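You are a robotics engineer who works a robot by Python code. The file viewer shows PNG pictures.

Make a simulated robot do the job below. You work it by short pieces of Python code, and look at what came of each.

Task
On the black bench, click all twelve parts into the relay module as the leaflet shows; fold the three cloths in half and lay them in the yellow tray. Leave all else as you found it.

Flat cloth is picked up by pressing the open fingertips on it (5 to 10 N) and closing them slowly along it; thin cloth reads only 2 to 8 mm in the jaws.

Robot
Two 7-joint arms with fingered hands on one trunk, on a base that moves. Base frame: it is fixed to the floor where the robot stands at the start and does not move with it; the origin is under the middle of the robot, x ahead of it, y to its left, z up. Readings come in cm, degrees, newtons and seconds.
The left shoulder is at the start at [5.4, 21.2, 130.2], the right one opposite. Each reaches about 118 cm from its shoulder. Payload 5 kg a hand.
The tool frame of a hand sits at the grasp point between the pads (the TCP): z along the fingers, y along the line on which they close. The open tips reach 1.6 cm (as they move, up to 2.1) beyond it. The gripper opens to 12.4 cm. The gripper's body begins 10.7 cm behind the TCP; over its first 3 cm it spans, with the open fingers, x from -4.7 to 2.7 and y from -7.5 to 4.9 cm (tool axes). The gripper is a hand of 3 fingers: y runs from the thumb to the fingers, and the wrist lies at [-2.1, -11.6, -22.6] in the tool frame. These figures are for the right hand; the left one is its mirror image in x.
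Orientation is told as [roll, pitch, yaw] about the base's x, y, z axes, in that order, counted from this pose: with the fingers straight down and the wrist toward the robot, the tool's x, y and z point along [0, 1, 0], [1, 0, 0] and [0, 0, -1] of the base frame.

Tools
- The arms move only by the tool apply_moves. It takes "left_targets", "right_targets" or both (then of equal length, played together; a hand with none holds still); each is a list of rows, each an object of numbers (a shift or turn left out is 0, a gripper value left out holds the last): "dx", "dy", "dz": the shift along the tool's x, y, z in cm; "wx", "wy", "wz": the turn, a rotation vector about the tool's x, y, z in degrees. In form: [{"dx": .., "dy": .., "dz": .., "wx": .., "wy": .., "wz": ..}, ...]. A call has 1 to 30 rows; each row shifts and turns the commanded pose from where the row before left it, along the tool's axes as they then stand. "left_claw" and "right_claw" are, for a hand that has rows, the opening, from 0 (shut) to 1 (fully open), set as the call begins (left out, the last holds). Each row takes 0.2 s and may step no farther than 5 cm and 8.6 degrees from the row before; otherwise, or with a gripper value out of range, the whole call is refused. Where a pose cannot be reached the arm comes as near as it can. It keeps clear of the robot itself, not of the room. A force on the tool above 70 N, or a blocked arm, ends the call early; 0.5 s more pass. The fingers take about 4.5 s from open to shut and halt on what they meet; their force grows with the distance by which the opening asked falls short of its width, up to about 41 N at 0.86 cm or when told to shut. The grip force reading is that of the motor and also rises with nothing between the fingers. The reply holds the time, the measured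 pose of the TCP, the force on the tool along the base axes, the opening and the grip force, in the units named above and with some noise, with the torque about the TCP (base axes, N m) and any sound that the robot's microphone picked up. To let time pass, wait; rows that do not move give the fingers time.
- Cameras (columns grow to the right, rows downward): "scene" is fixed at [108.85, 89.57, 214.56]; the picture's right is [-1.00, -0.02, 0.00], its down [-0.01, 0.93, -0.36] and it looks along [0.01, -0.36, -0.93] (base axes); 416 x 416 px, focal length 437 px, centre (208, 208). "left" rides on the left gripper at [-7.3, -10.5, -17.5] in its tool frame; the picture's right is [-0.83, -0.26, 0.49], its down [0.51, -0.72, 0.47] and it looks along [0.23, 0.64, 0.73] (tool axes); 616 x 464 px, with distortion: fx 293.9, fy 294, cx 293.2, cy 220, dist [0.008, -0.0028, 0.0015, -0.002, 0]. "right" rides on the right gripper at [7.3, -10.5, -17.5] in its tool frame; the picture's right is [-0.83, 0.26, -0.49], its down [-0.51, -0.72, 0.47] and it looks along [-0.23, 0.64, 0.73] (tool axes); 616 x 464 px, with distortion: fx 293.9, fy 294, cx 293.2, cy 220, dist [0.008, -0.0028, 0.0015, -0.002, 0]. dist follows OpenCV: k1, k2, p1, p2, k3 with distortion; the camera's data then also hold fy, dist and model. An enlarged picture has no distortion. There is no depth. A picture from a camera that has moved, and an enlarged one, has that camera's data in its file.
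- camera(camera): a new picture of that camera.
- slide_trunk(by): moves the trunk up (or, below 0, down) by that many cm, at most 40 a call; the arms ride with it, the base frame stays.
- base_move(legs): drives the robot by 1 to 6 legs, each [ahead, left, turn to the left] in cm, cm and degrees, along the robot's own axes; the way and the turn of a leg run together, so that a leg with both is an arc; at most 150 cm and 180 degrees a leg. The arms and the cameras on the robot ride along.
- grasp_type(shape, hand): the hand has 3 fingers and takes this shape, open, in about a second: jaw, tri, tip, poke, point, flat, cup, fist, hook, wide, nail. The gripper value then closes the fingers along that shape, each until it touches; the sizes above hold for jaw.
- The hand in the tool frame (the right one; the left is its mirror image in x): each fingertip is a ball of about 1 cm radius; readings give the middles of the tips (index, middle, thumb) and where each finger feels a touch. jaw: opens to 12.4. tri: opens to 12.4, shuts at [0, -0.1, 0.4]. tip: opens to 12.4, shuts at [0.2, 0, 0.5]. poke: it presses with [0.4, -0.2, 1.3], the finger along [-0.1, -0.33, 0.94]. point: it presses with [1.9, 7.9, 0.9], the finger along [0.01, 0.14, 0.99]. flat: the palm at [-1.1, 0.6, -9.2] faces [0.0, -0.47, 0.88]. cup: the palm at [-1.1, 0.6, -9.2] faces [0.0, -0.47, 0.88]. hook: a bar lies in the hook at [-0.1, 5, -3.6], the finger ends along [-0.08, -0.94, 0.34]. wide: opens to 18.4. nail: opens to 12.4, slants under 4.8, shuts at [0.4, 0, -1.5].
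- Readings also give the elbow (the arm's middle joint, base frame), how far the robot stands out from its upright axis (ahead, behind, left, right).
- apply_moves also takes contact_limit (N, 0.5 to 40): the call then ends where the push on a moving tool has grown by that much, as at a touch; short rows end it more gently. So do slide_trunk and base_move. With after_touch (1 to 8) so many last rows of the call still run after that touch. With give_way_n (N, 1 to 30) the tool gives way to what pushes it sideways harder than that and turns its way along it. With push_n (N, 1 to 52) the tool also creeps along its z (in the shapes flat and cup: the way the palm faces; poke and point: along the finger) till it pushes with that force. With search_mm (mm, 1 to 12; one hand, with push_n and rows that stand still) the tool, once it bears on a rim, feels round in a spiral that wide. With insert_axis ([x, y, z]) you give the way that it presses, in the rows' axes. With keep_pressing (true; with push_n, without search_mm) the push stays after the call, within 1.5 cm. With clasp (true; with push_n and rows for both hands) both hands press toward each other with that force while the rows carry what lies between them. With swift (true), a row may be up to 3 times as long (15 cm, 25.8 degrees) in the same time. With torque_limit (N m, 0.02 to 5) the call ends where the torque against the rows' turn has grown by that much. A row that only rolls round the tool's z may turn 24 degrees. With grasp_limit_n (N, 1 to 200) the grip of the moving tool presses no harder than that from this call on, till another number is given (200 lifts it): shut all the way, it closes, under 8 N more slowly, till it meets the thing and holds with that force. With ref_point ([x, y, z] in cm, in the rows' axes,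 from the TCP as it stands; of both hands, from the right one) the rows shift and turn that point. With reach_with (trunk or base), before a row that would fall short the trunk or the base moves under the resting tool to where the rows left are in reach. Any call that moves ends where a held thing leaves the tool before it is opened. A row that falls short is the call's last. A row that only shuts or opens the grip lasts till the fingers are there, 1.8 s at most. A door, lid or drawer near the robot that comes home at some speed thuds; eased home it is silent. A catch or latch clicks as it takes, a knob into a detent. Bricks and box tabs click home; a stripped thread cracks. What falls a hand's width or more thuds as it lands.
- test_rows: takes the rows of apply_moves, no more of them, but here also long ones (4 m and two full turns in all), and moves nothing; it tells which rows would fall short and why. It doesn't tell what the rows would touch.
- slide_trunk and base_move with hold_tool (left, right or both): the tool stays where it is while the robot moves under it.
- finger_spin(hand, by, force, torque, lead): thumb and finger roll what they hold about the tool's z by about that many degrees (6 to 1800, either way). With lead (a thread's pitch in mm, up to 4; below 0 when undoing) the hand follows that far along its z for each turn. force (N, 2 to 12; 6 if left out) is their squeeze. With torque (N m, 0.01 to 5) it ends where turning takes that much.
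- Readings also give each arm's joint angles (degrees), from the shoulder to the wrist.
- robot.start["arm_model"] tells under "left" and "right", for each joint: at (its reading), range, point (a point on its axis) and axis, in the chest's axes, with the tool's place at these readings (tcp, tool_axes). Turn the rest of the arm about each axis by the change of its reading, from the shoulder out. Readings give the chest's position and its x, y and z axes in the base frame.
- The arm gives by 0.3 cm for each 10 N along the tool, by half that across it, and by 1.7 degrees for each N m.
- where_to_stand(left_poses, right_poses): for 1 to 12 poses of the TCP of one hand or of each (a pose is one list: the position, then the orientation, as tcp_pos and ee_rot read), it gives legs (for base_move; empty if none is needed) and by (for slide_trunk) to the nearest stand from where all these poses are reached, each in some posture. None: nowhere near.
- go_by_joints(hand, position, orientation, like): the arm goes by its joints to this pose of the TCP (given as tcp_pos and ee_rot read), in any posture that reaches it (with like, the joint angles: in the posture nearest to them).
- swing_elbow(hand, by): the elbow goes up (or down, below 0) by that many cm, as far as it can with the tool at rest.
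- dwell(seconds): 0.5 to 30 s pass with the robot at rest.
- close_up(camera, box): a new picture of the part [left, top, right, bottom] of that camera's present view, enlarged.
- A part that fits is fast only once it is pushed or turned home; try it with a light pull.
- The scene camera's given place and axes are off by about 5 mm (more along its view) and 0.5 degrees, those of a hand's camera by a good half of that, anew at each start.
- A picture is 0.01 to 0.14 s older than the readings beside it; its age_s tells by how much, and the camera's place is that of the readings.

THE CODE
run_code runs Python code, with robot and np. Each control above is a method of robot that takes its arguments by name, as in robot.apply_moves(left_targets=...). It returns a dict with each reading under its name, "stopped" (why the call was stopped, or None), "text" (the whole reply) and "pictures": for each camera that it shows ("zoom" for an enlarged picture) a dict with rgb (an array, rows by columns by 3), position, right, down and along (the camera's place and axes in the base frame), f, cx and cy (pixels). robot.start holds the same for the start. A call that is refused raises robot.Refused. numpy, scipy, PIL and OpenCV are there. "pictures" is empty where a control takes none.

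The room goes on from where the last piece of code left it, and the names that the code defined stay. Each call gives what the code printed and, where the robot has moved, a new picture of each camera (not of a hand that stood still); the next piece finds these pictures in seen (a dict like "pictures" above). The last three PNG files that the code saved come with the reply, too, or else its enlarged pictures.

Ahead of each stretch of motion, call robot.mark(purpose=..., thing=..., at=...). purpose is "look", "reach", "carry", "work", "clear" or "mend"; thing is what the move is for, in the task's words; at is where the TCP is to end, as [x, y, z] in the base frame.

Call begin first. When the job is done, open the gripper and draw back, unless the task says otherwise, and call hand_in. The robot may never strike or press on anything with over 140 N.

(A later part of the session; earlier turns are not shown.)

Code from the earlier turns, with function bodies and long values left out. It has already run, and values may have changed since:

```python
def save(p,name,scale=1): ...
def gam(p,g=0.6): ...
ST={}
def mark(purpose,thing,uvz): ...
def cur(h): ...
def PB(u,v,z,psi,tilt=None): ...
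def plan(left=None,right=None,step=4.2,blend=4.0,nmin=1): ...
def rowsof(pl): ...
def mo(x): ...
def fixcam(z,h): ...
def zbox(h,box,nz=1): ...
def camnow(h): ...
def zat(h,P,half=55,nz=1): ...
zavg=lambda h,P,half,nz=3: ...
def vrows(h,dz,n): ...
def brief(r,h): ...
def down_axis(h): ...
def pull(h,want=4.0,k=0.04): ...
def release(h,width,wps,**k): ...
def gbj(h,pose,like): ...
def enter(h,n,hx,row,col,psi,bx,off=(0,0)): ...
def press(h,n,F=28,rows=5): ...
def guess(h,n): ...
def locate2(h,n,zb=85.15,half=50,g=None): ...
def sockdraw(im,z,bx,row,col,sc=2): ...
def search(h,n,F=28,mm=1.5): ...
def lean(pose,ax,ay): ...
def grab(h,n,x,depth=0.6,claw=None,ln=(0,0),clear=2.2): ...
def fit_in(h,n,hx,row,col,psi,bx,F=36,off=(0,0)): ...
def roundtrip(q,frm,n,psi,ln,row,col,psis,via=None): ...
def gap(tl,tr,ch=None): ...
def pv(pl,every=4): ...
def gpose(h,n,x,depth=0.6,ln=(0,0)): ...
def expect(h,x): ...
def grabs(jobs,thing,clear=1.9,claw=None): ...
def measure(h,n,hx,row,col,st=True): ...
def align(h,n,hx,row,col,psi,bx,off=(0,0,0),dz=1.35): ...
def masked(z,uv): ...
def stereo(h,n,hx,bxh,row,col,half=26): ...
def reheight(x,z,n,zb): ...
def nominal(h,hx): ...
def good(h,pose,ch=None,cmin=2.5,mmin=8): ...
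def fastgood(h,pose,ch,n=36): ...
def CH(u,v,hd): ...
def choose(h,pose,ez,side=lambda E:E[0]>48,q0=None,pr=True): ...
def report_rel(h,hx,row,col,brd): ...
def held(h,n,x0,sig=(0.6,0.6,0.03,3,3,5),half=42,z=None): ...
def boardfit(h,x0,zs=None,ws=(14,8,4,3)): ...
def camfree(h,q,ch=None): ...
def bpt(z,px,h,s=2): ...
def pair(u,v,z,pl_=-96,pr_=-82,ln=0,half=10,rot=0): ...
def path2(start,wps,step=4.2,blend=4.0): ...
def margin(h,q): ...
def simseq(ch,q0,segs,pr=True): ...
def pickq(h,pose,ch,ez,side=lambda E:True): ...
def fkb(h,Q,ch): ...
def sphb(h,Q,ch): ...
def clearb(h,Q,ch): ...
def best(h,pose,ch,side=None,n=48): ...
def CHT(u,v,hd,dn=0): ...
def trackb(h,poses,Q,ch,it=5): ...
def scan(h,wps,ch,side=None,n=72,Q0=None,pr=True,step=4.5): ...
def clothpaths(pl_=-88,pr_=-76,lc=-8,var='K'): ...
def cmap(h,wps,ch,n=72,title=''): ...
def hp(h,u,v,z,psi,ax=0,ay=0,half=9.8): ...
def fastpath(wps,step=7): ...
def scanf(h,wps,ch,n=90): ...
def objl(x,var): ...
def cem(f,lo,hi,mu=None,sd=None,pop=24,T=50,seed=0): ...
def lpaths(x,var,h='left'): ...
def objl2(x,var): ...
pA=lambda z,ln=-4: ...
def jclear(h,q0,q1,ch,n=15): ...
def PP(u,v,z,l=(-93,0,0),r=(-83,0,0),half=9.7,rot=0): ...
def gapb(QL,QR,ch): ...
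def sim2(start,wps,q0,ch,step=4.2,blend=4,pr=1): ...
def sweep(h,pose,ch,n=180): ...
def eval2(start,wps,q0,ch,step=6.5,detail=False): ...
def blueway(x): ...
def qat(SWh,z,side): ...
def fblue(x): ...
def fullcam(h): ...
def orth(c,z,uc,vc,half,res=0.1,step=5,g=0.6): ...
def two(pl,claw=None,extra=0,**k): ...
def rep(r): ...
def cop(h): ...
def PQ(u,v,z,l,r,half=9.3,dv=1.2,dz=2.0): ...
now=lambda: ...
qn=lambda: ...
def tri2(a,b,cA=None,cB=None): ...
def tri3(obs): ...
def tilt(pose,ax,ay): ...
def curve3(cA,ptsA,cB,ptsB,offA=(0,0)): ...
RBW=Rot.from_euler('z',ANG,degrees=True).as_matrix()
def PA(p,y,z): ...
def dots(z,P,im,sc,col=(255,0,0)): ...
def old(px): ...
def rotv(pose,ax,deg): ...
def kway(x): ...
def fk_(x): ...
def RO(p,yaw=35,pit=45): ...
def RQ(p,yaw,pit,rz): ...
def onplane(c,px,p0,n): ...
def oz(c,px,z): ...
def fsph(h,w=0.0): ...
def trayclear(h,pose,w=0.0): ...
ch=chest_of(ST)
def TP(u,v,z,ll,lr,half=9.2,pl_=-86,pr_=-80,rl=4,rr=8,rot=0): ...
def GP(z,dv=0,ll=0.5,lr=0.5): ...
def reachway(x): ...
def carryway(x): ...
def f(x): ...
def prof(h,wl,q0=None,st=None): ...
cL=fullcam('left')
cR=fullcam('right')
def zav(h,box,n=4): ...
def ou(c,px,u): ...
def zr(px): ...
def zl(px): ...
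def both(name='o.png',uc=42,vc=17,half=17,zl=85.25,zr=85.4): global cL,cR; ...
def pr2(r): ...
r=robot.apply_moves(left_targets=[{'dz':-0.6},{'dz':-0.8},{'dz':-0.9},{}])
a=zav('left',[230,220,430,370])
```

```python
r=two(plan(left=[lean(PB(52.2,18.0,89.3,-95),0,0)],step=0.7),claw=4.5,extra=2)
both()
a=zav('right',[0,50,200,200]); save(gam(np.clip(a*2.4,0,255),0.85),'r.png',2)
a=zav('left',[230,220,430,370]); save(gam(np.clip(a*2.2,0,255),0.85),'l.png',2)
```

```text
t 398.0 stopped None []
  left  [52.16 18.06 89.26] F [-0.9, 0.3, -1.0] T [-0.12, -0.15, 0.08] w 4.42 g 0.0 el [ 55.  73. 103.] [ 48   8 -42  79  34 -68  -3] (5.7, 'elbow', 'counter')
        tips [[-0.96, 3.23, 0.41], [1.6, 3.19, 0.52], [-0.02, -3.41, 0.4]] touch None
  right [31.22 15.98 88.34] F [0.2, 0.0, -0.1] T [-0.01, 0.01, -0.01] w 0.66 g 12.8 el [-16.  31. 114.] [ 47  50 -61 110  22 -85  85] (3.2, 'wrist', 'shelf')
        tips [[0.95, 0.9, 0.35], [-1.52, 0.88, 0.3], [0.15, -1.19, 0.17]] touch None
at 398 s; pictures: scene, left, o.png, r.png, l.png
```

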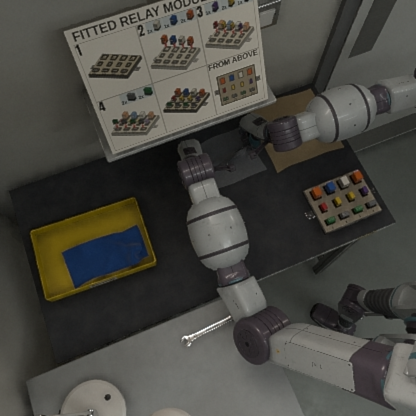

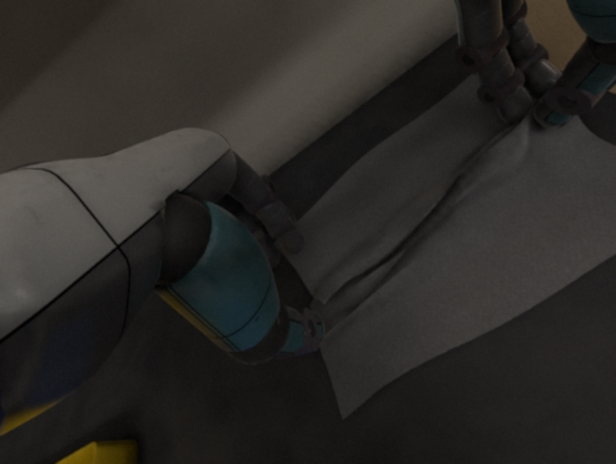

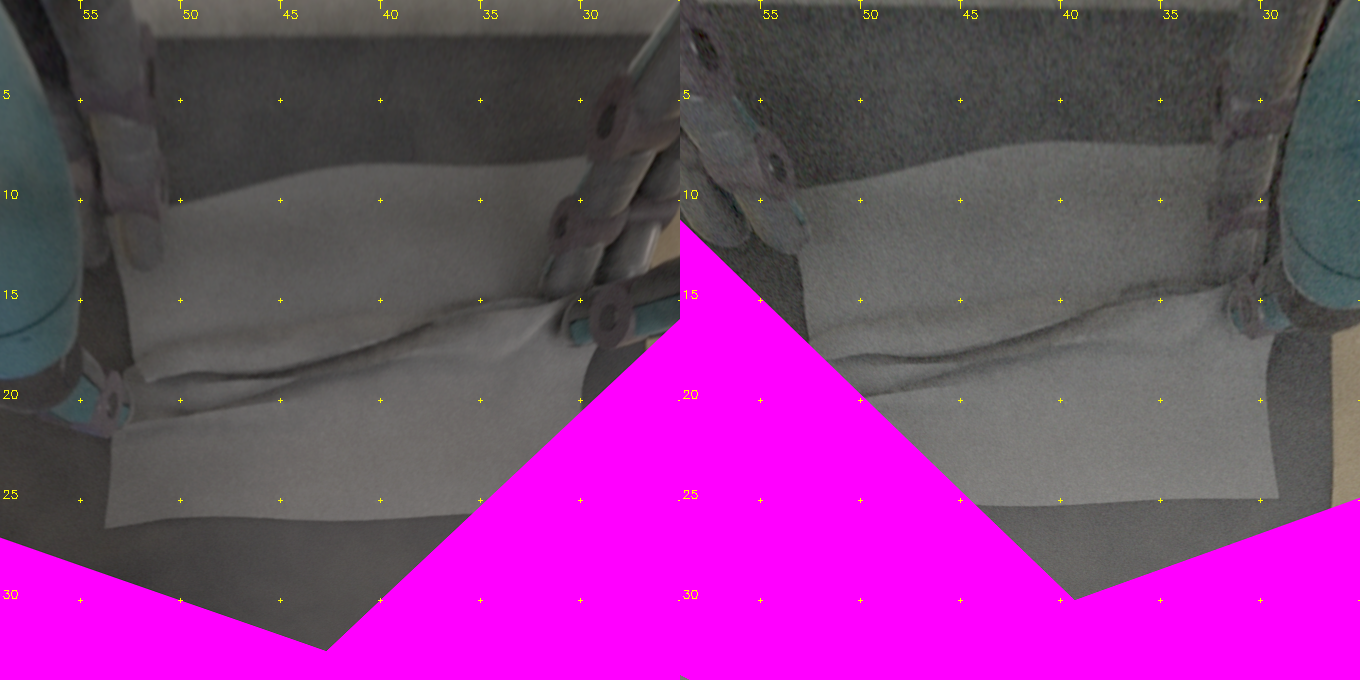

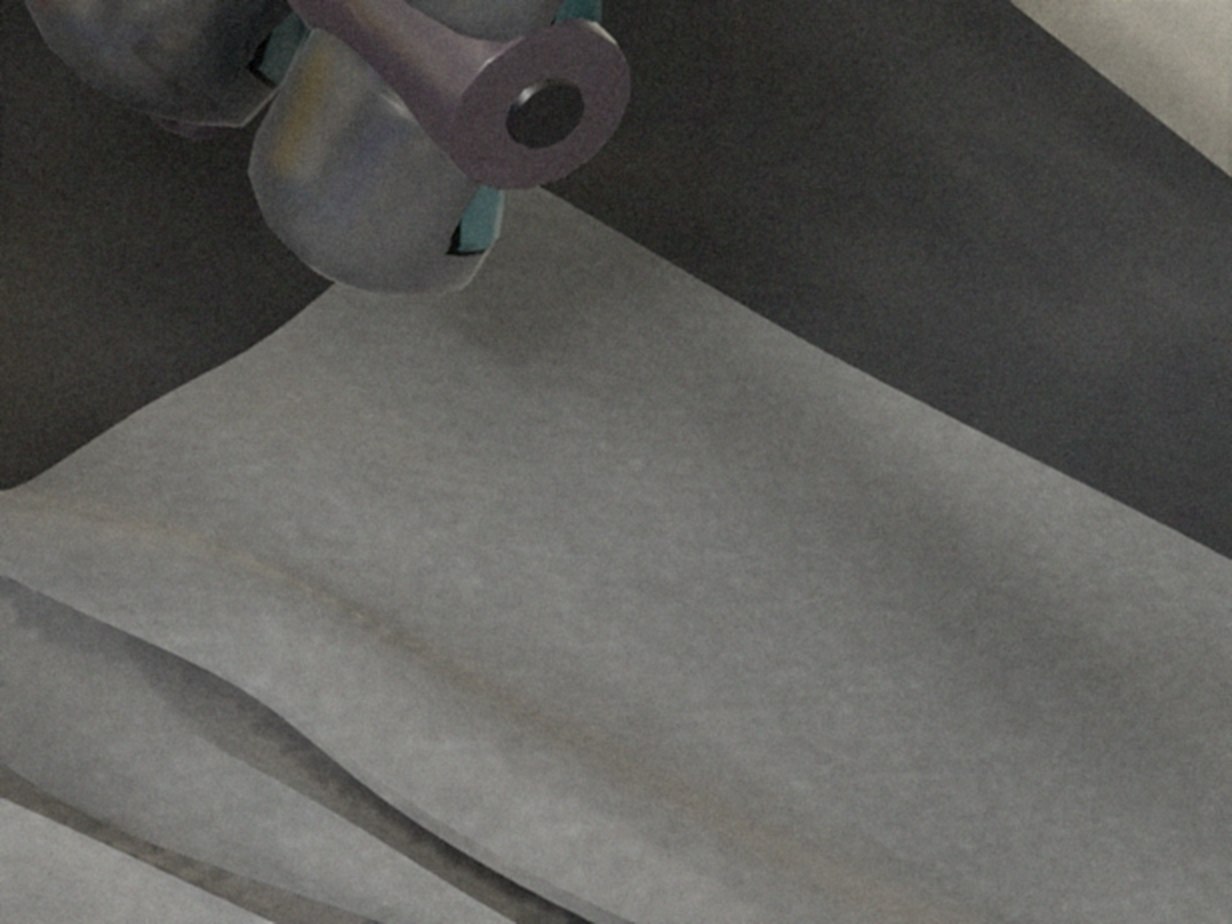

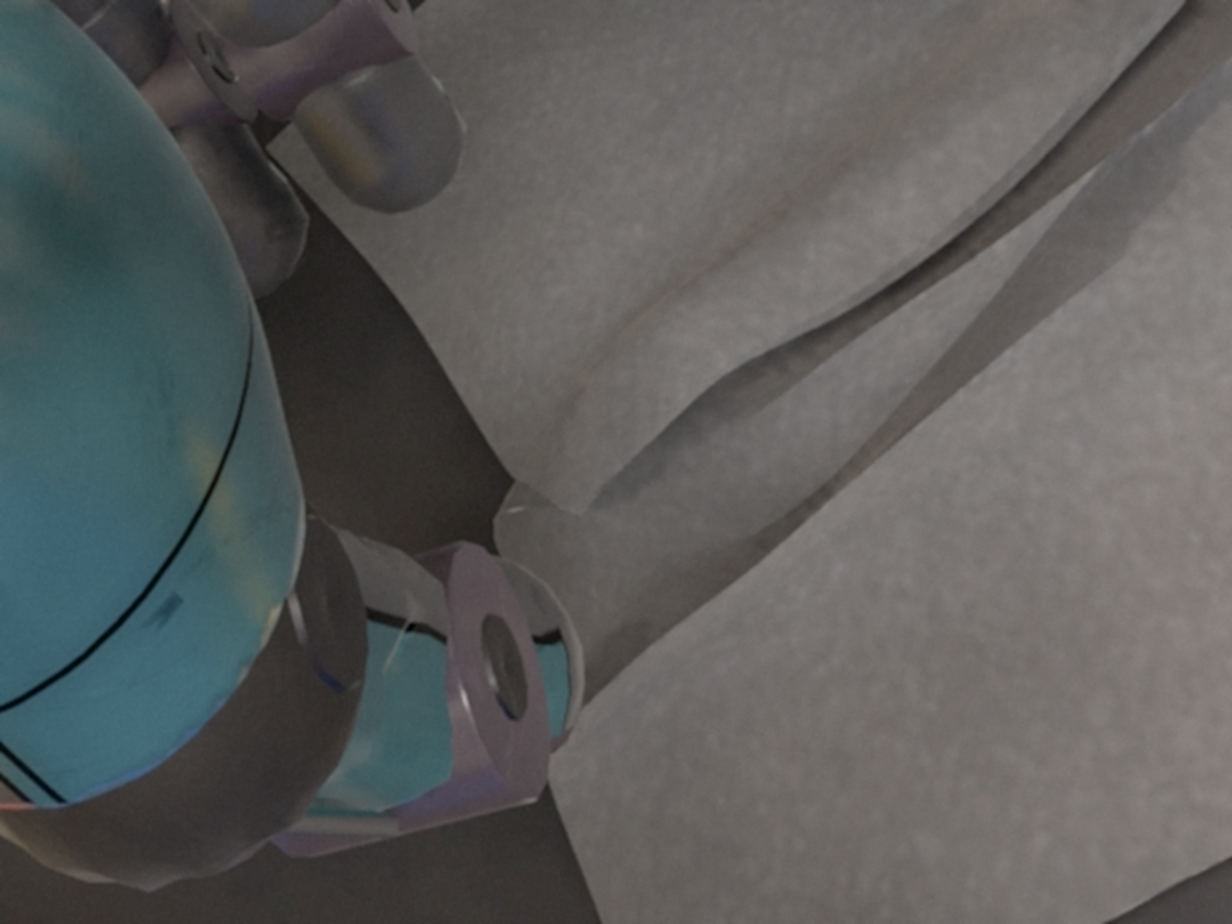

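```python
P1=lean(PB(50.6,14.2,88.4,-95),-5,0); P2=lean(PB(50.3,13.0,86.7,-95),-6,0); P3=lean(PB(50.3,7.4,86.3,-95),-6,0)
hold={'right':cur('right')}
sim2(now(),[{'left':P1,'right':cur('right')},{'left':P2,'right':cur('right')},{'left':P3,'right':cur('right')}],qn(),ch,step=2)
print(robot.test_rows(**rowsof(plan(left=[P1,P2,P3],step=2)))['text'][:200])
```

```text
left  clear 5.9 ('wrist', 'shelf') @6/8 marg 21 j2 @7 q4 58..79 end [ 53  -2 -42  58  34 -53  -9] [ 50  65 106]
  right clear 3.2 ('wrist', 'shelf') @5/8 marg 30 j6 @5 q4 110..110 end [ 47  50 -61 110  21 -85  85] [-16  31 114]
  gap (np.float64(2.8), 'cam', 'cam', 2)
every row is in reach
left fingertips at the last pose, as now bent (base frame): [[116.3, 15.4, 86.1], [118.7, 16.2, 86.1], [115.1, 22.0, 85.5]]
at 398 s; pictures: scene
```

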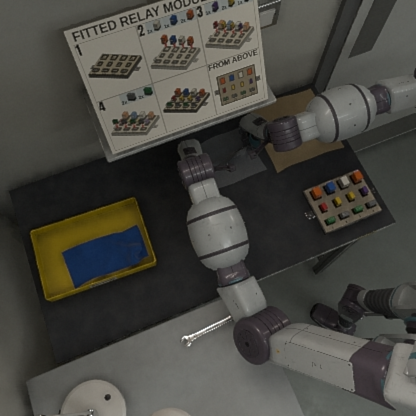

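```python
P1=lean(PB(50.6,14.0,88.6,-95),-2,0); P2=lean(PB(50.3,13.1,86.75,-95),-2,0)
mark('mend','grey cloth',(50.3,7.6,86.3))
r=two(plan(left=[P1,P2],step=1.3,blend=1.5),claw=1.2)
r=robot.apply_moves(left_targets=[{}]*3,push_n=5); rep(r)
p,R=cur('left'); d=R.T@(RBW@np.array([0,-5.5,0]))
w=np.array([0.5,1,1,1,1,1,0.5]); w/=w.sum()
r=robot.apply_moves(left_targets=[{'dx':d[0]*a,'dy':d[1]*a,'dz':d[2]*a} for a in w],push_n=5); rep(r); pr2(r)
both()
save(gam(cL['rgb'],0.5),'l.png',2); save(gam(cR['rgb'],0.45),'r.png',2)
```

```text
t 399.9 stopped None []
  left  [50.25 13.07 86.77] F [-0.6, 0.5, -0.6] T [-0.12, -0.1, 0.07] w 1.41 g 0.1 el [ 52.  69. 104.] [ 50   3 -43  69  33 -62  -5] (5.4, 'wrist', 'shelf')
        tips [[-0.91, 1.0, 0.32], [1.6, 1.26, 0.3], [-0.07, -0.79, 0.0]] touch None
  right [31.22 15.98 88.34] F [0.1, 0.0, -0.2] T [0.0, -0.01, -0.01] w 0.66 g 13.0 el [-16.  31. 114.] [ 47  50 -61 110  22 -85  85] (3.2, 'wrist', 'shelf')
        tips [[0.95, 0.9, 0.35], [-1.52, 0.88, 0.3], [0.15, -1.19, 0.17]] touch None
t 400.9 stopped None []
  left  [50.22 13.13 86.38] F [-0.3, 1.5, 6.8] T [0.04, -0.05, 0.06] w 1.15 g 0.0 el [ 52.  69. 104.] [ 50   3 -43  69  33 -61  -6] (5.8, 'wrist', 'shelf')
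        tips [[-0.93, 1.55, 0.54], [1.61, 1.48, 0.53], [0.03, -1.66, 0.34]] touch [None, None, [-0.41, -2.09, 1.58]]
  right [31.18 16.04 88.32] F [0.1, 0.1, -0.2] T [-0.01, -0.02, -0.01] w 0.66 g 12.8 el [-16.  31. 114.] [ 47  50 -61 110  22 -85  85] (3.3, 'wrist', 'shelf')
        tips [[0.95, 0.9, 0.35], [-1.52, 0.88, 0.3], [0.15, -1.19, 0.17]] touch None
t 402.9 stopped None []
  left  [50.2   7.65 86.31] F [-0.7, 0.9, 1.7] T [-0.14, -0.07, 0.07] w 1.18 g 0.0 el [ 50.  64. 108.] [ 55  -3 -42  55  34 -57  -9] (4.9, 'wrist', 'shelf')
        tips [[-0.93, 1.55, 0.54], [1.61, 1.48, 0.53], [-0.04, -1.39, 0.32]] touch [None, None, [-0.5, -1.85, 1.56]]
  right [31.2  16.   88.34] F [0.4, 0.3, -0.2] T [-0.06, 0.02, -0.05] w 0.66 g 12.4 el [-16.  31. 114.] [ 47  50 -61 110  22 -85  85] (3.2, 'wrist', 'shelf')
        tips [[0.95, 0.9, 0.35], [-1.52, 0.88, 0.3], [0.15, -1.19, 0.17]] touch None
at 403 s; pictures: scene, left, o.png, l.png, r.png
```

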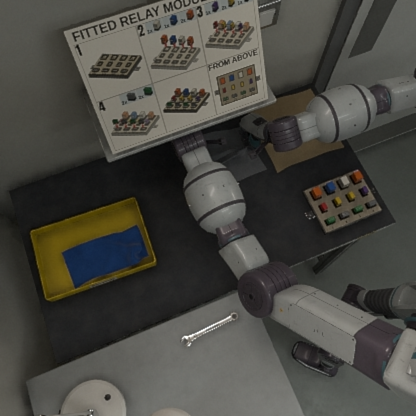

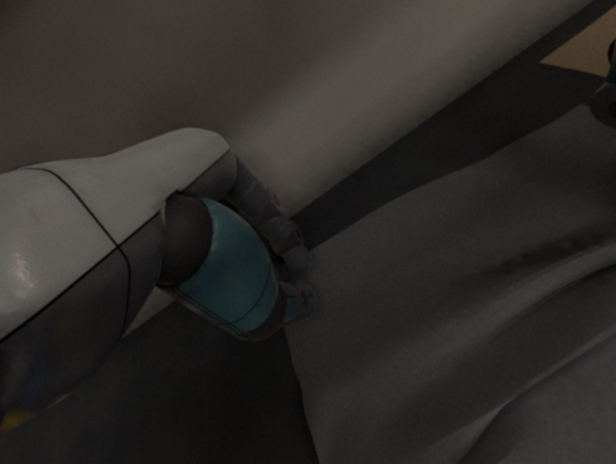

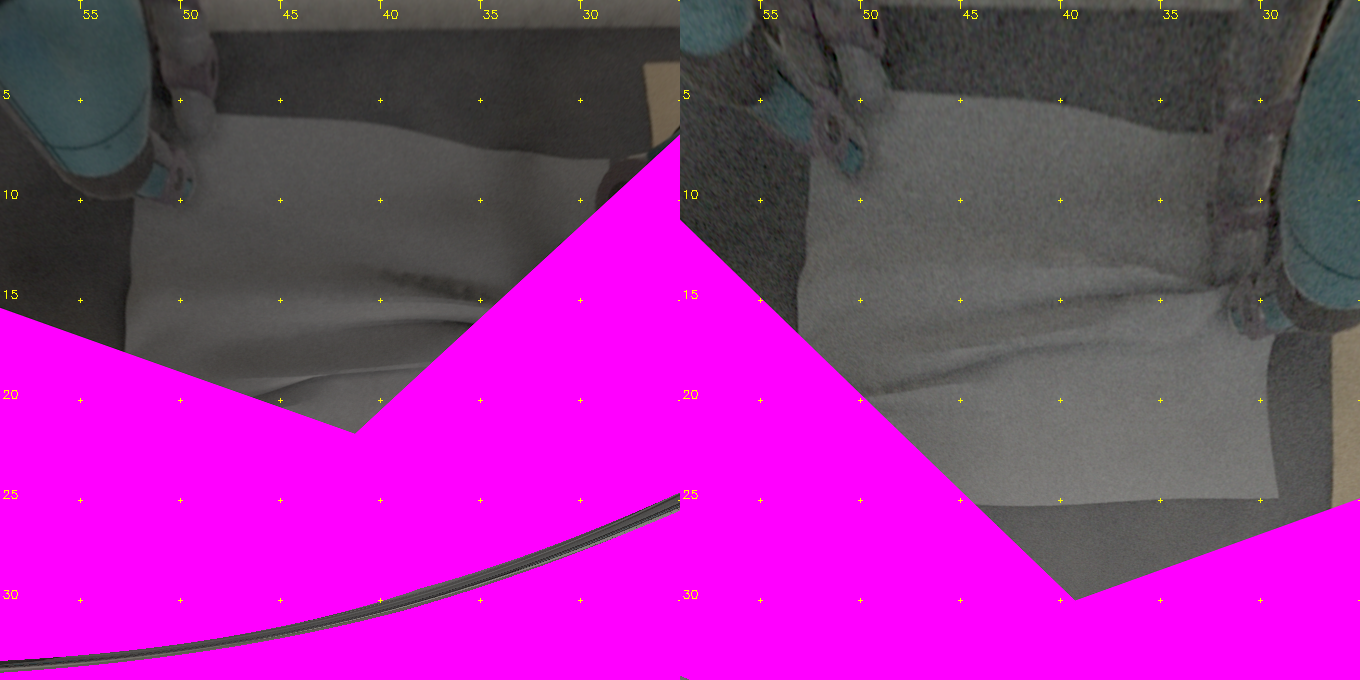

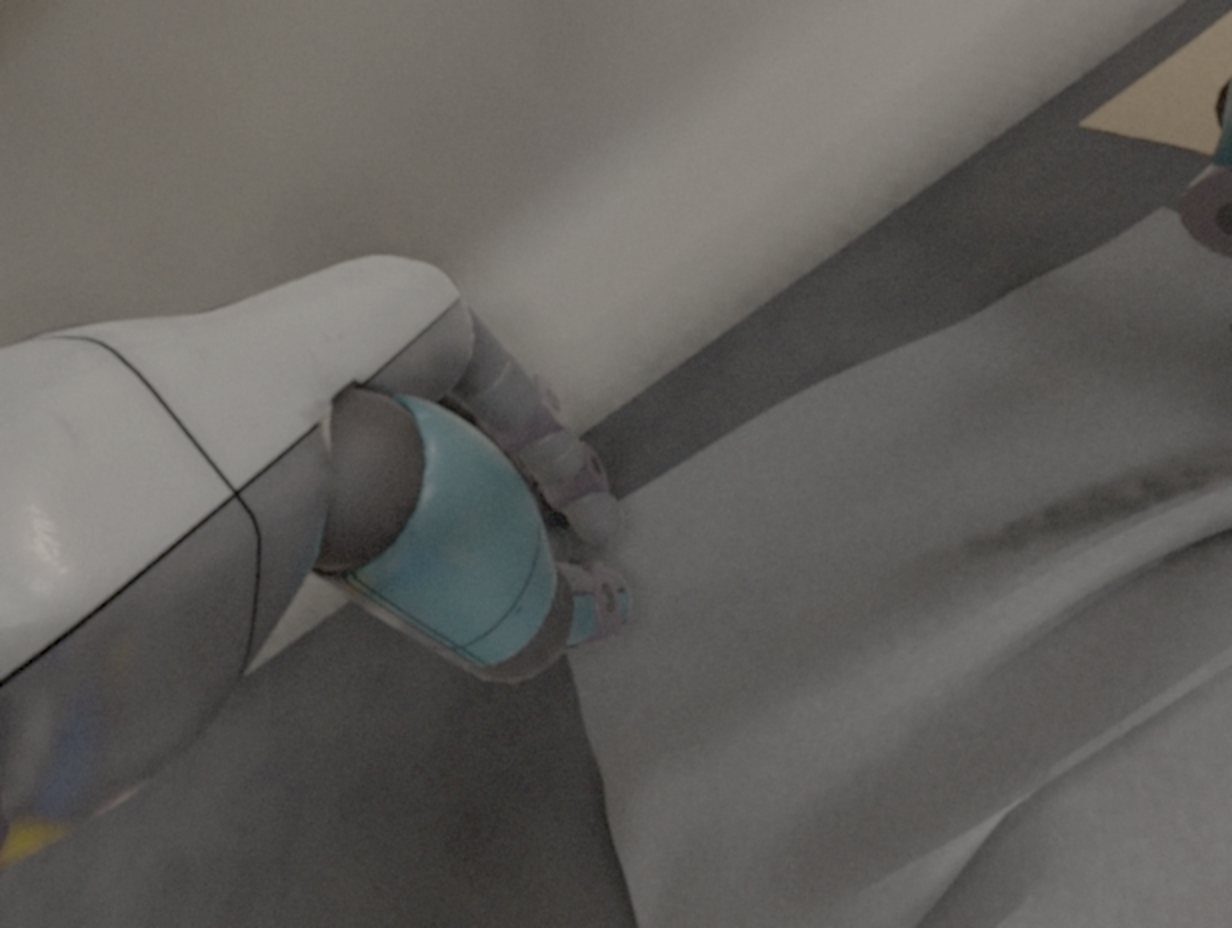

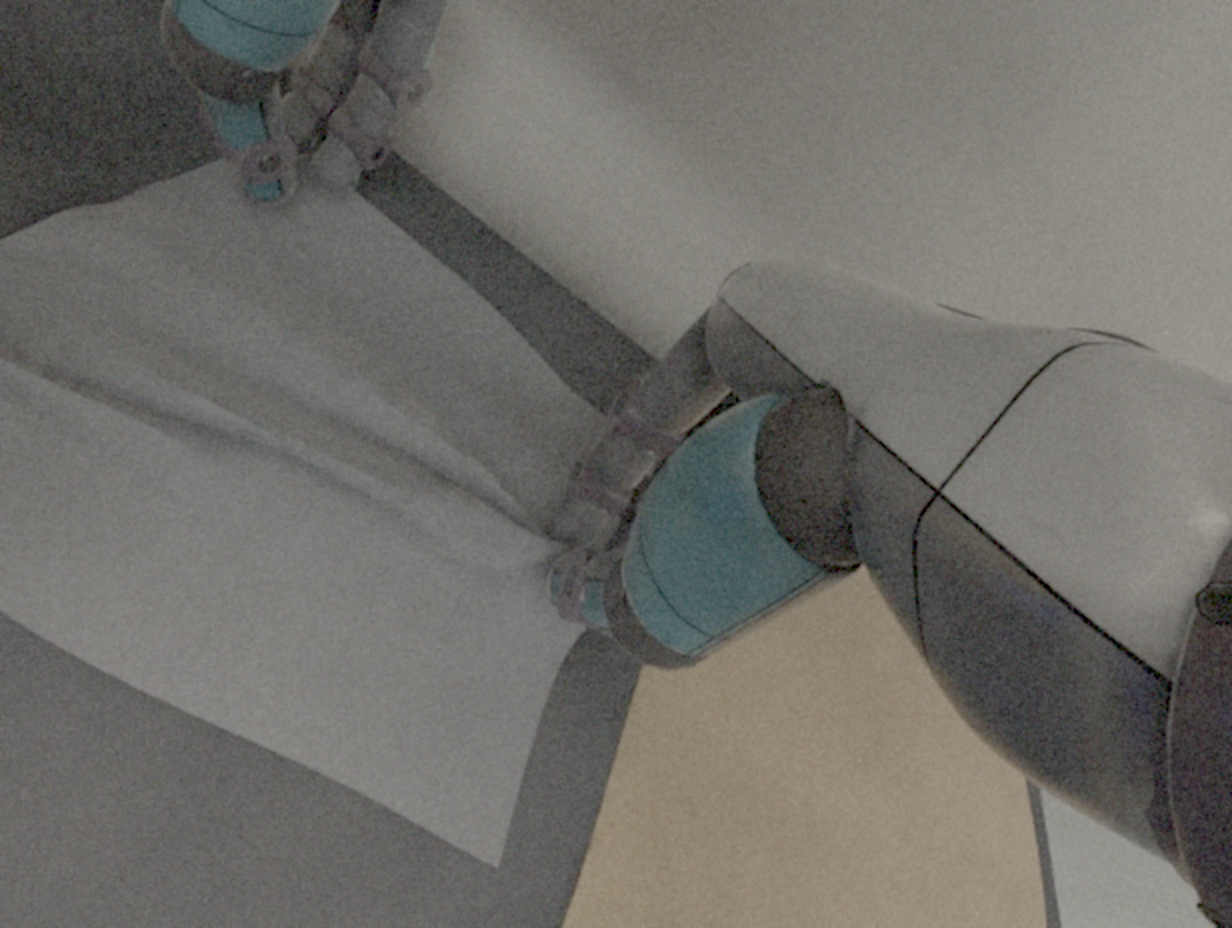

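```python
P1=lean(PB(50.3,8.2,87.7,-95),-2,0); P2=lean(PB(51.0,14.0,88.4,-95),-1,0); P3=lean(PB(51.2,16.6,88.0,-95),0,0)
mark('reach','grey cloth',(51.2,16.6,86.3))
r=two(plan(left=[P1],step=2))
r=two(plan(left=[P2,P3],step=2,blend=1.5),claw=4.9)
both()
a=zav('right',[0,50,200,200]); save(gam(np.clip(a*2.6,0,255),1.0),'r.png',2)
a=zav('left',[230,200,450,400]); save(gam(np.clip(a*2.4,0,255),1.0),'l.png',2)
```

```text
t 403.8 stopped None []
  left  [50.27  8.13 87.61] F [-0.5, 0.1, -0.6] T [-0.06, -0.09, 0.05] w 1.12 g 0.0 el [ 52.  65. 108.] [ 56   0 -46  58  36 -57  -6] (3.8, 'wrist', 'shelf')
        tips [[-0.93, 1.55, 0.54], [1.61, 1.48, 0.53], [0.01, -1.75, 0.41]] touch None
  right [31.19 15.94 88.3 ] F [0.1, 0.2, -0.1] T [-0.04, 0.0, -0.02] w 0.66 g 13.1 el [-16.  31. 114.] [ 47  50 -61 110  22 -85  85] (3.2, 'wrist', 'shelf')
        tips [[0.95, 0.9, 0.35], [-1.52, 0.88, 0.3], [0.15, -1.19, 0.17]] touch None
t 405.7 stopped None []
  left  [51.18 16.65 87.99] F [-0.8, 0.3, -0.4] T [-0.08, -0.13, 0.07] w 4.67 g 0.0 el [ 55.  72. 104.] [ 50   8 -46  76  35 -65  -1] (5.7, 'wrist', 'shelf')
        tips [[-0.92, 3.43, 0.54], [1.67, 3.44, 0.55], [0.16, -3.46, 0.47]] touch None
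  right [31.2  15.97 88.3 ] F [0.2, 0.0, -0.3] T [-0.02, -0.01, -0.01] w 0.66 g 12.8 el [-16.  31. 114.] [ 47  50 -61 110  22 -85  85] (3.2, 'wrist', 'shelf')
        tips [[0.95, 0.9, 0.35], [-1.52, 0.88, 0.3], [0.15, -1.19, 0.17]] touch None
at 406 s; pictures: scene, left, o.png, r.png, l.png
```

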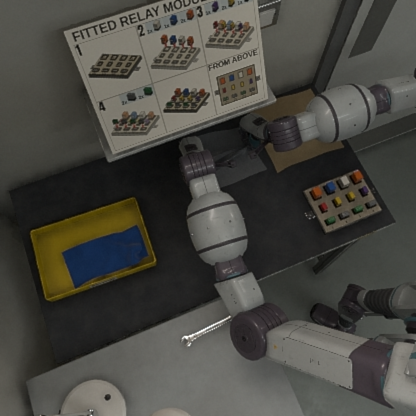

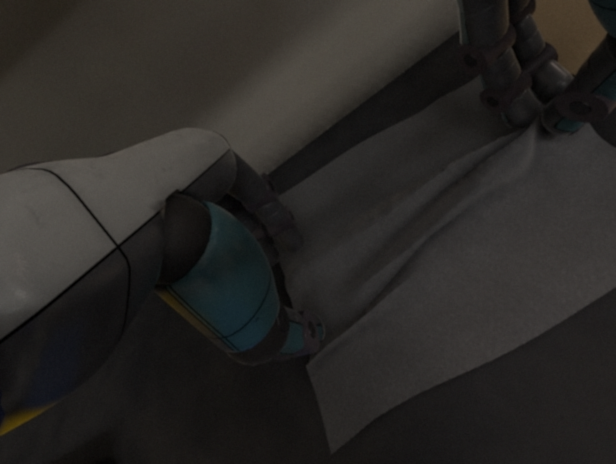

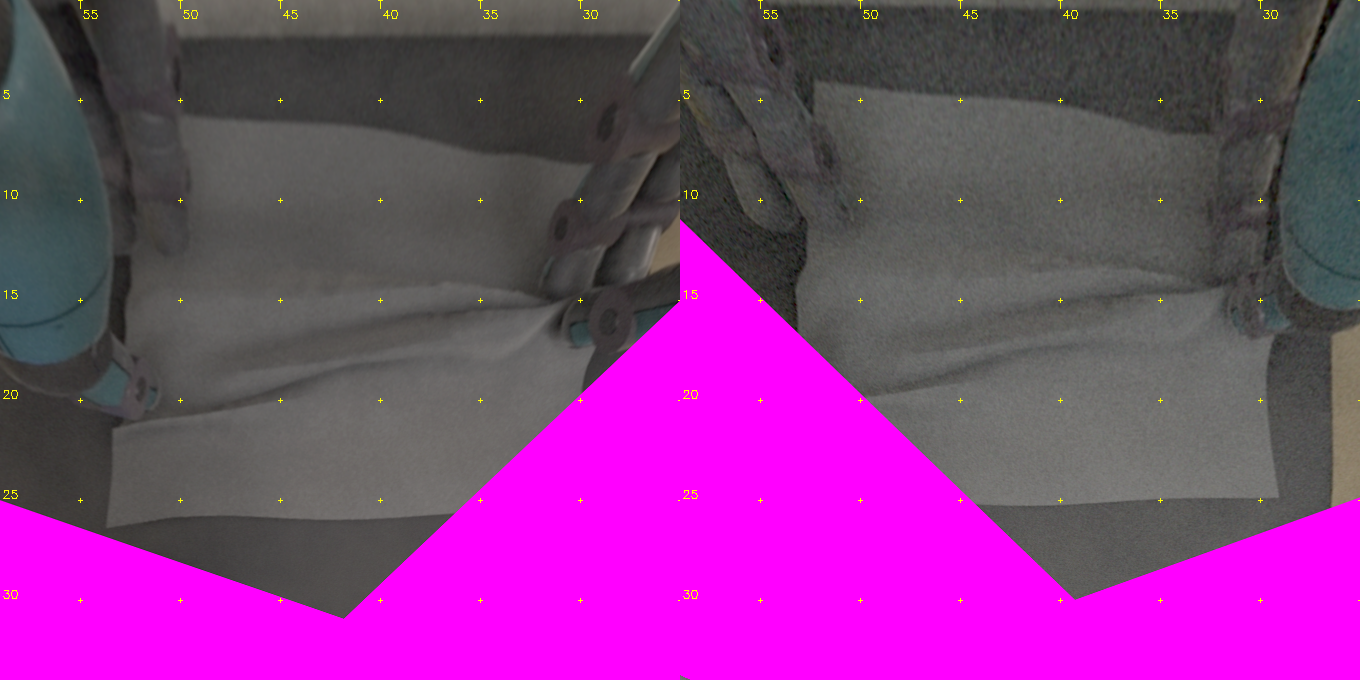

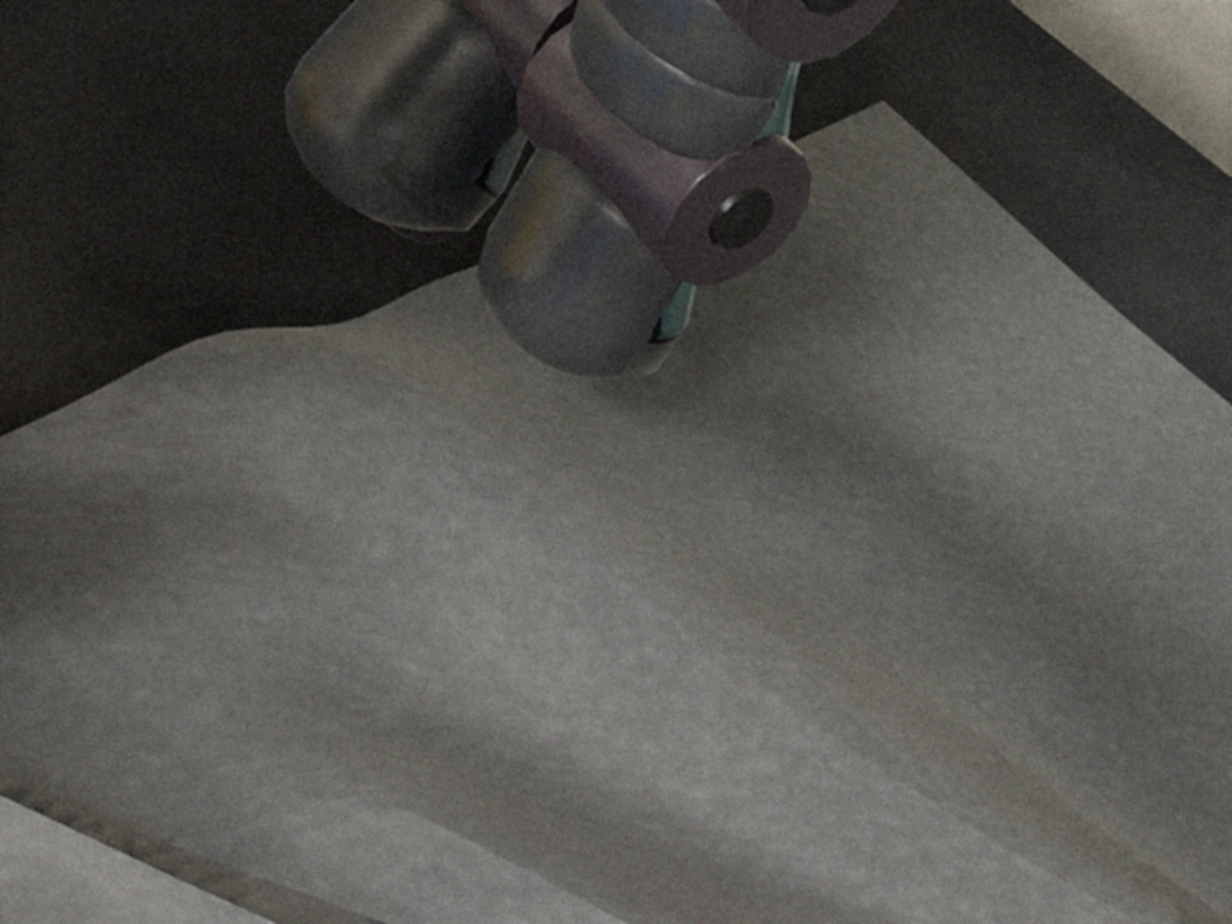

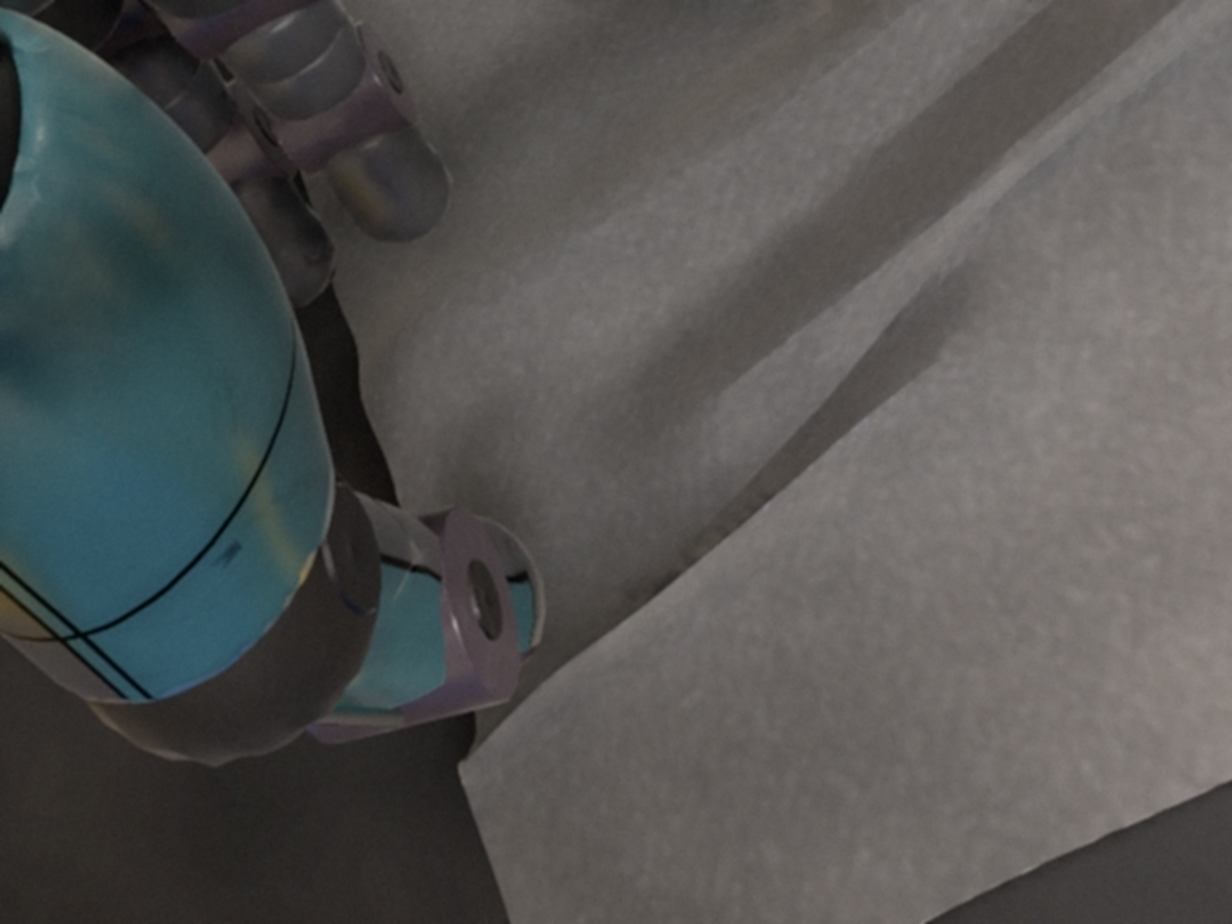

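```python
mark('work','grey cloth',(50.7,17.1,86.3))
r=two(plan(left=[lean(PB(50.7,17.1,86.85,-95),0.3,0)],step=0.9))
F0={h:(np.array(ST[h+'_ft_force']),np.array(ST[h+'_ft_torque'])) for h in ('left','right')}
r=robot.apply_moves(left_targets=[{}]*3,push_n=7); rep(r); print(cop('left'))
r=robot.apply_moves(left_targets=[{}]*3,left_claw=3.2/12.4,push_n=7); rep(r); pr2(r); print(cop('left'))
both()
a=zav('right',[0,60,180,195]); save(gam(np.clip(a*2.4,0,255),0.85),'r.png',2)
a=zav('left',[230,210,430,360]); save(gam(np.clip(a*2.2,0,255),0.85),'l.png',2)
```

```text
t 406.6 stopped None []
  left  [50.77 17.1  86.86] F [-0.5, 0.5, -0.8] T [-0.13, -0.09, 0.05] w 4.67 g 0.0 el [ 55.  72. 104.] [ 49   8 -46  76  35 -64  -1] (6.3, 'elbow', 'counter')
        tips [[-0.92, 3.43, 0.54], [1.67, 3.44, 0.55], [0.16, -3.46, 0.47]] touch None
  right [31.23 15.98 88.32] F [0.1, -0.2, -0.5] T [0.0, -0.04, 0.02] w 0.66 g 13.1 el [-16.  31. 114.] [ 47  50 -61 110  22 -85  85] (3.2, 'wrist', 'shelf')
        tips [[0.95, 0.9, 0.35], [-1.52, 0.88, 0.3], [0.15, -1.19, 0.17]] touch None
t 407.8 stopped None []
  left  [50.76 17.03 86.36] F [0.1, 1.5, 9.0] T [-0.09, -0.05, 0.04] w 4.85 g 0.0 el [ 55.  72. 104.] [ 49   8 -46  75  35 -64  -1] (6.2, 'elbow', 'counter')
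        tips [[-0.92, 3.43, 0.54], [1.67, 3.44, 0.55], [0.16, -3.63, 0.45]] touch None
  right [31.17 16.05 88.28] F [0.1, -0.1, -0.3] T [0.0, -0.03, 0.01] w 0.66 g 13.0 el [-16.  31. 114.] [ 47  50 -61 110  22 -85  85] (3.3, 'wrist', 'shelf')
        tips [[0.95, 0.9, 0.35], [-1.52, 0.88, 0.3], [0.15, -1.19, 0.17]] touch None
[-0.4  -0.39  9.8 ]
t 409.7 stopped None []
  left  [50.71 17.04 86.19] F [-0.4, -0.2, 5.7] T [-0.19, -0.08, 0.04] w 2.46 g 2.0 el [ 55.  72. 104.] [ 49   8 -46  75  35 -64  -2] (6.1, 'elbow', 'counter')
        tips [[-0.79, 1.89, 0.33], [1.58, 1.79, 0.43], [-0.12, -1.81, 0.17]] touch [None, None, [-0.57, -2.12, 1.5]]
  right [31.19 15.99 88.32] F [0.2, 0.2, 0.0] T [-0.02, 0.01, -0.03] w 0.66 g 13.2 el [-16.  31. 114.] [ 47  50 -61 110  22 -85  85] (3.2, 'wrist', 'shelf')
        tips [[0.95, 0.9, 0.35], [-1.52, 0.88, 0.3], [0.15, -1.19, 0.17]] touch None
    left_mean force: [-0.4, 0.23, 3.68]
    right_mean force: [0.22, 0.09, -0.11]
[-0.4   0.67  6.5 ]
at 410 s; pictures: scene, left, o.png, r.png, l.png
```

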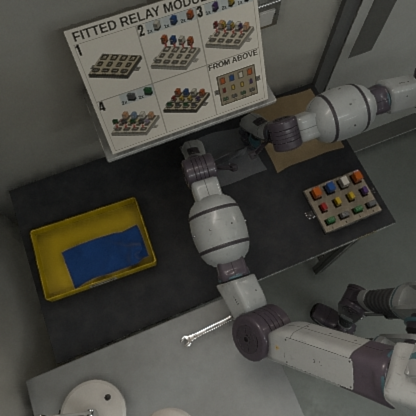

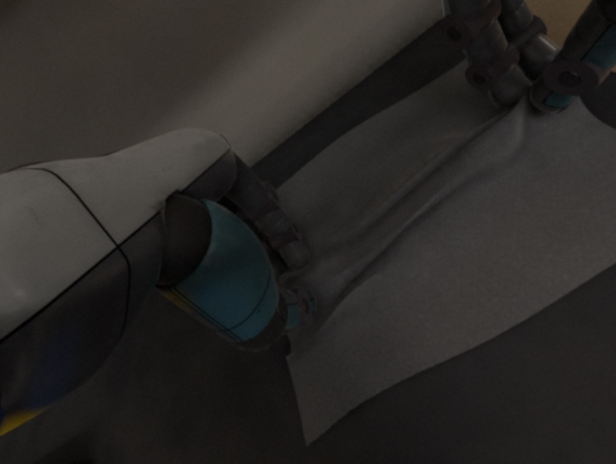

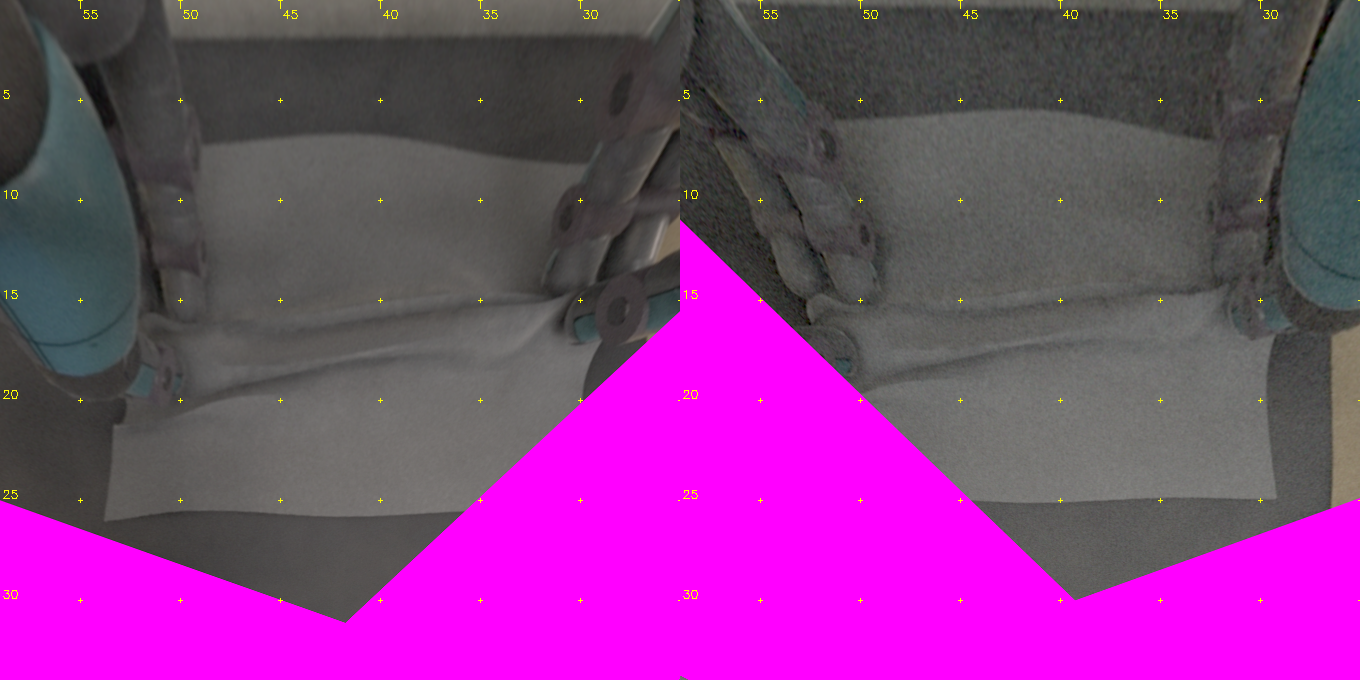

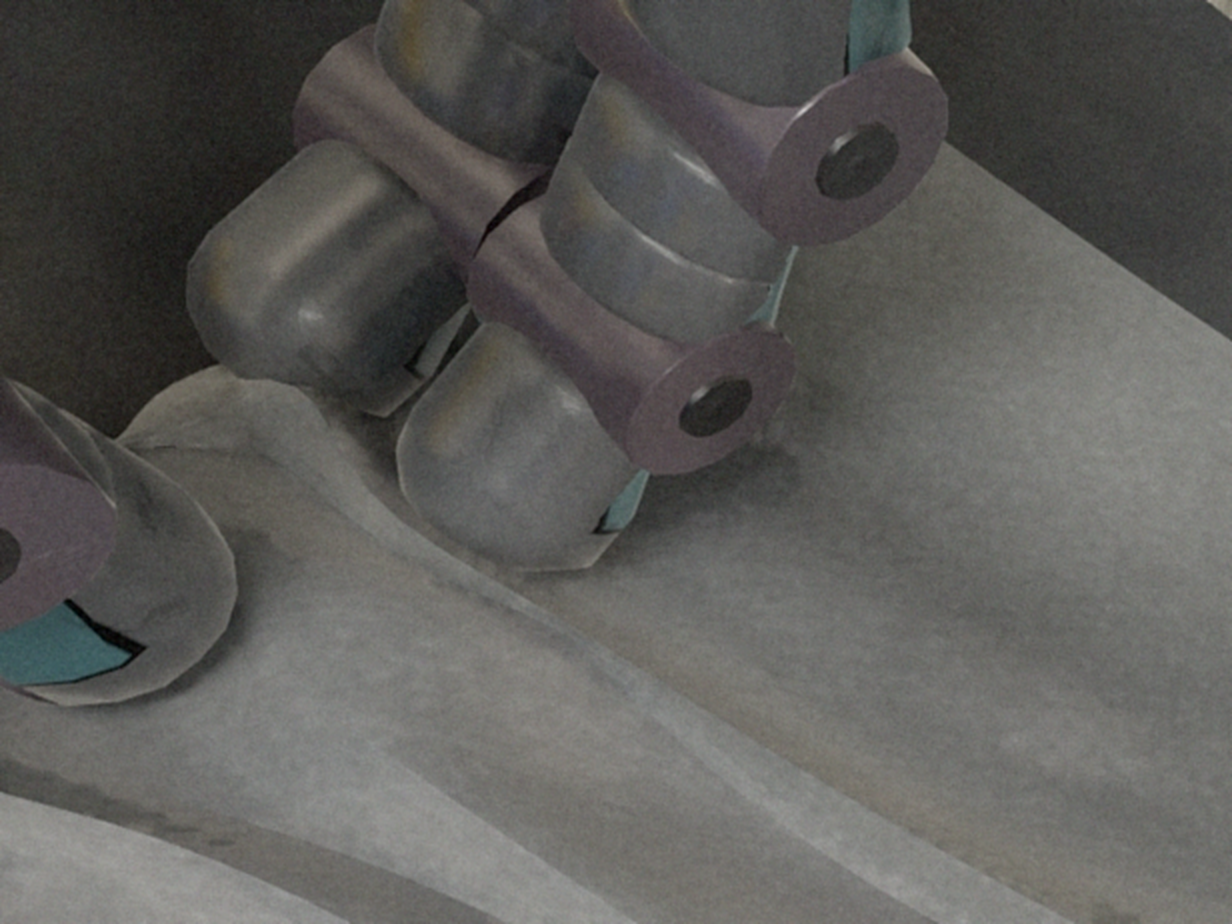

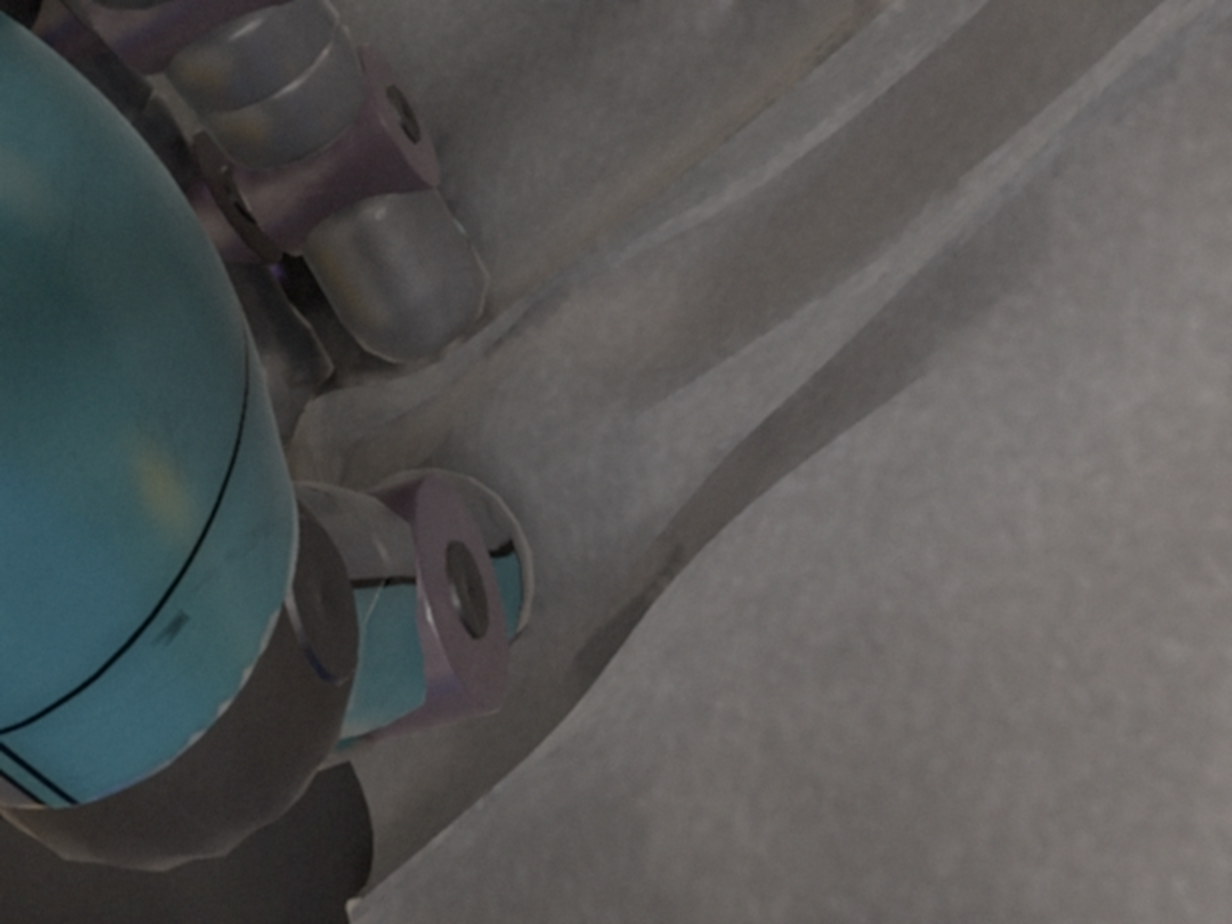

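```python
r=two(plan(left=[lean(PB(50.7,17.2,86.95,-95),-0.5,0),lean(PB(50.7,17.9,86.8,-95),-1.5,0)],step=0.5,blend=0.3))
F0={h:(np.array(ST[h+'_ft_force']),np.array(ST[h+'_ft_torque'])) for h in ('left','right')}
both()
a=zav('right',[0,60,180,195]); save(gam(np.clip(a*2.4,0,255),0.85),'r.png',2)
a=zav('left',[230,210,430,360]); save(gam(np.clip(a*2.2,0,255),0.85),'l.png',2)
```

```text
t 410.9 stopped stopped in row 4 (left hand): the held thing left the tool; the commanded pose is now the measured one []
  left  [50.79 17.94 86.49] F [-0.7, 0.4, -0.8] T [-0.14, -0.13, 0.08] w 2.8 g 0.0 el [ 55.  74. 103.] [ 47   9 -46  78  34 -63   0] (5.4, 'elbow', 'counter')
        tips [[-0.85, 2.35, 0.49], [1.58, 2.3, 0.51], [-0.04, -2.52, 0.35]] touch None
  right [31.21 15.96 88.38] F [0.0, 0.3, 0.0] T [-0.04, -0.01, -0.02] w 0.66 g 13.6 el [-16.  31. 114.] [ 47  50 -61 110  22 -85  85] (3.2, 'wrist', 'shelf')
        tips [[0.95, 0.9, 0.35], [-1.52, 0.88, 0.3], [0.15, -1.19, 0.17]] touch None
at 411 s; pictures: scene, left, o.png, r.png, l.png
```

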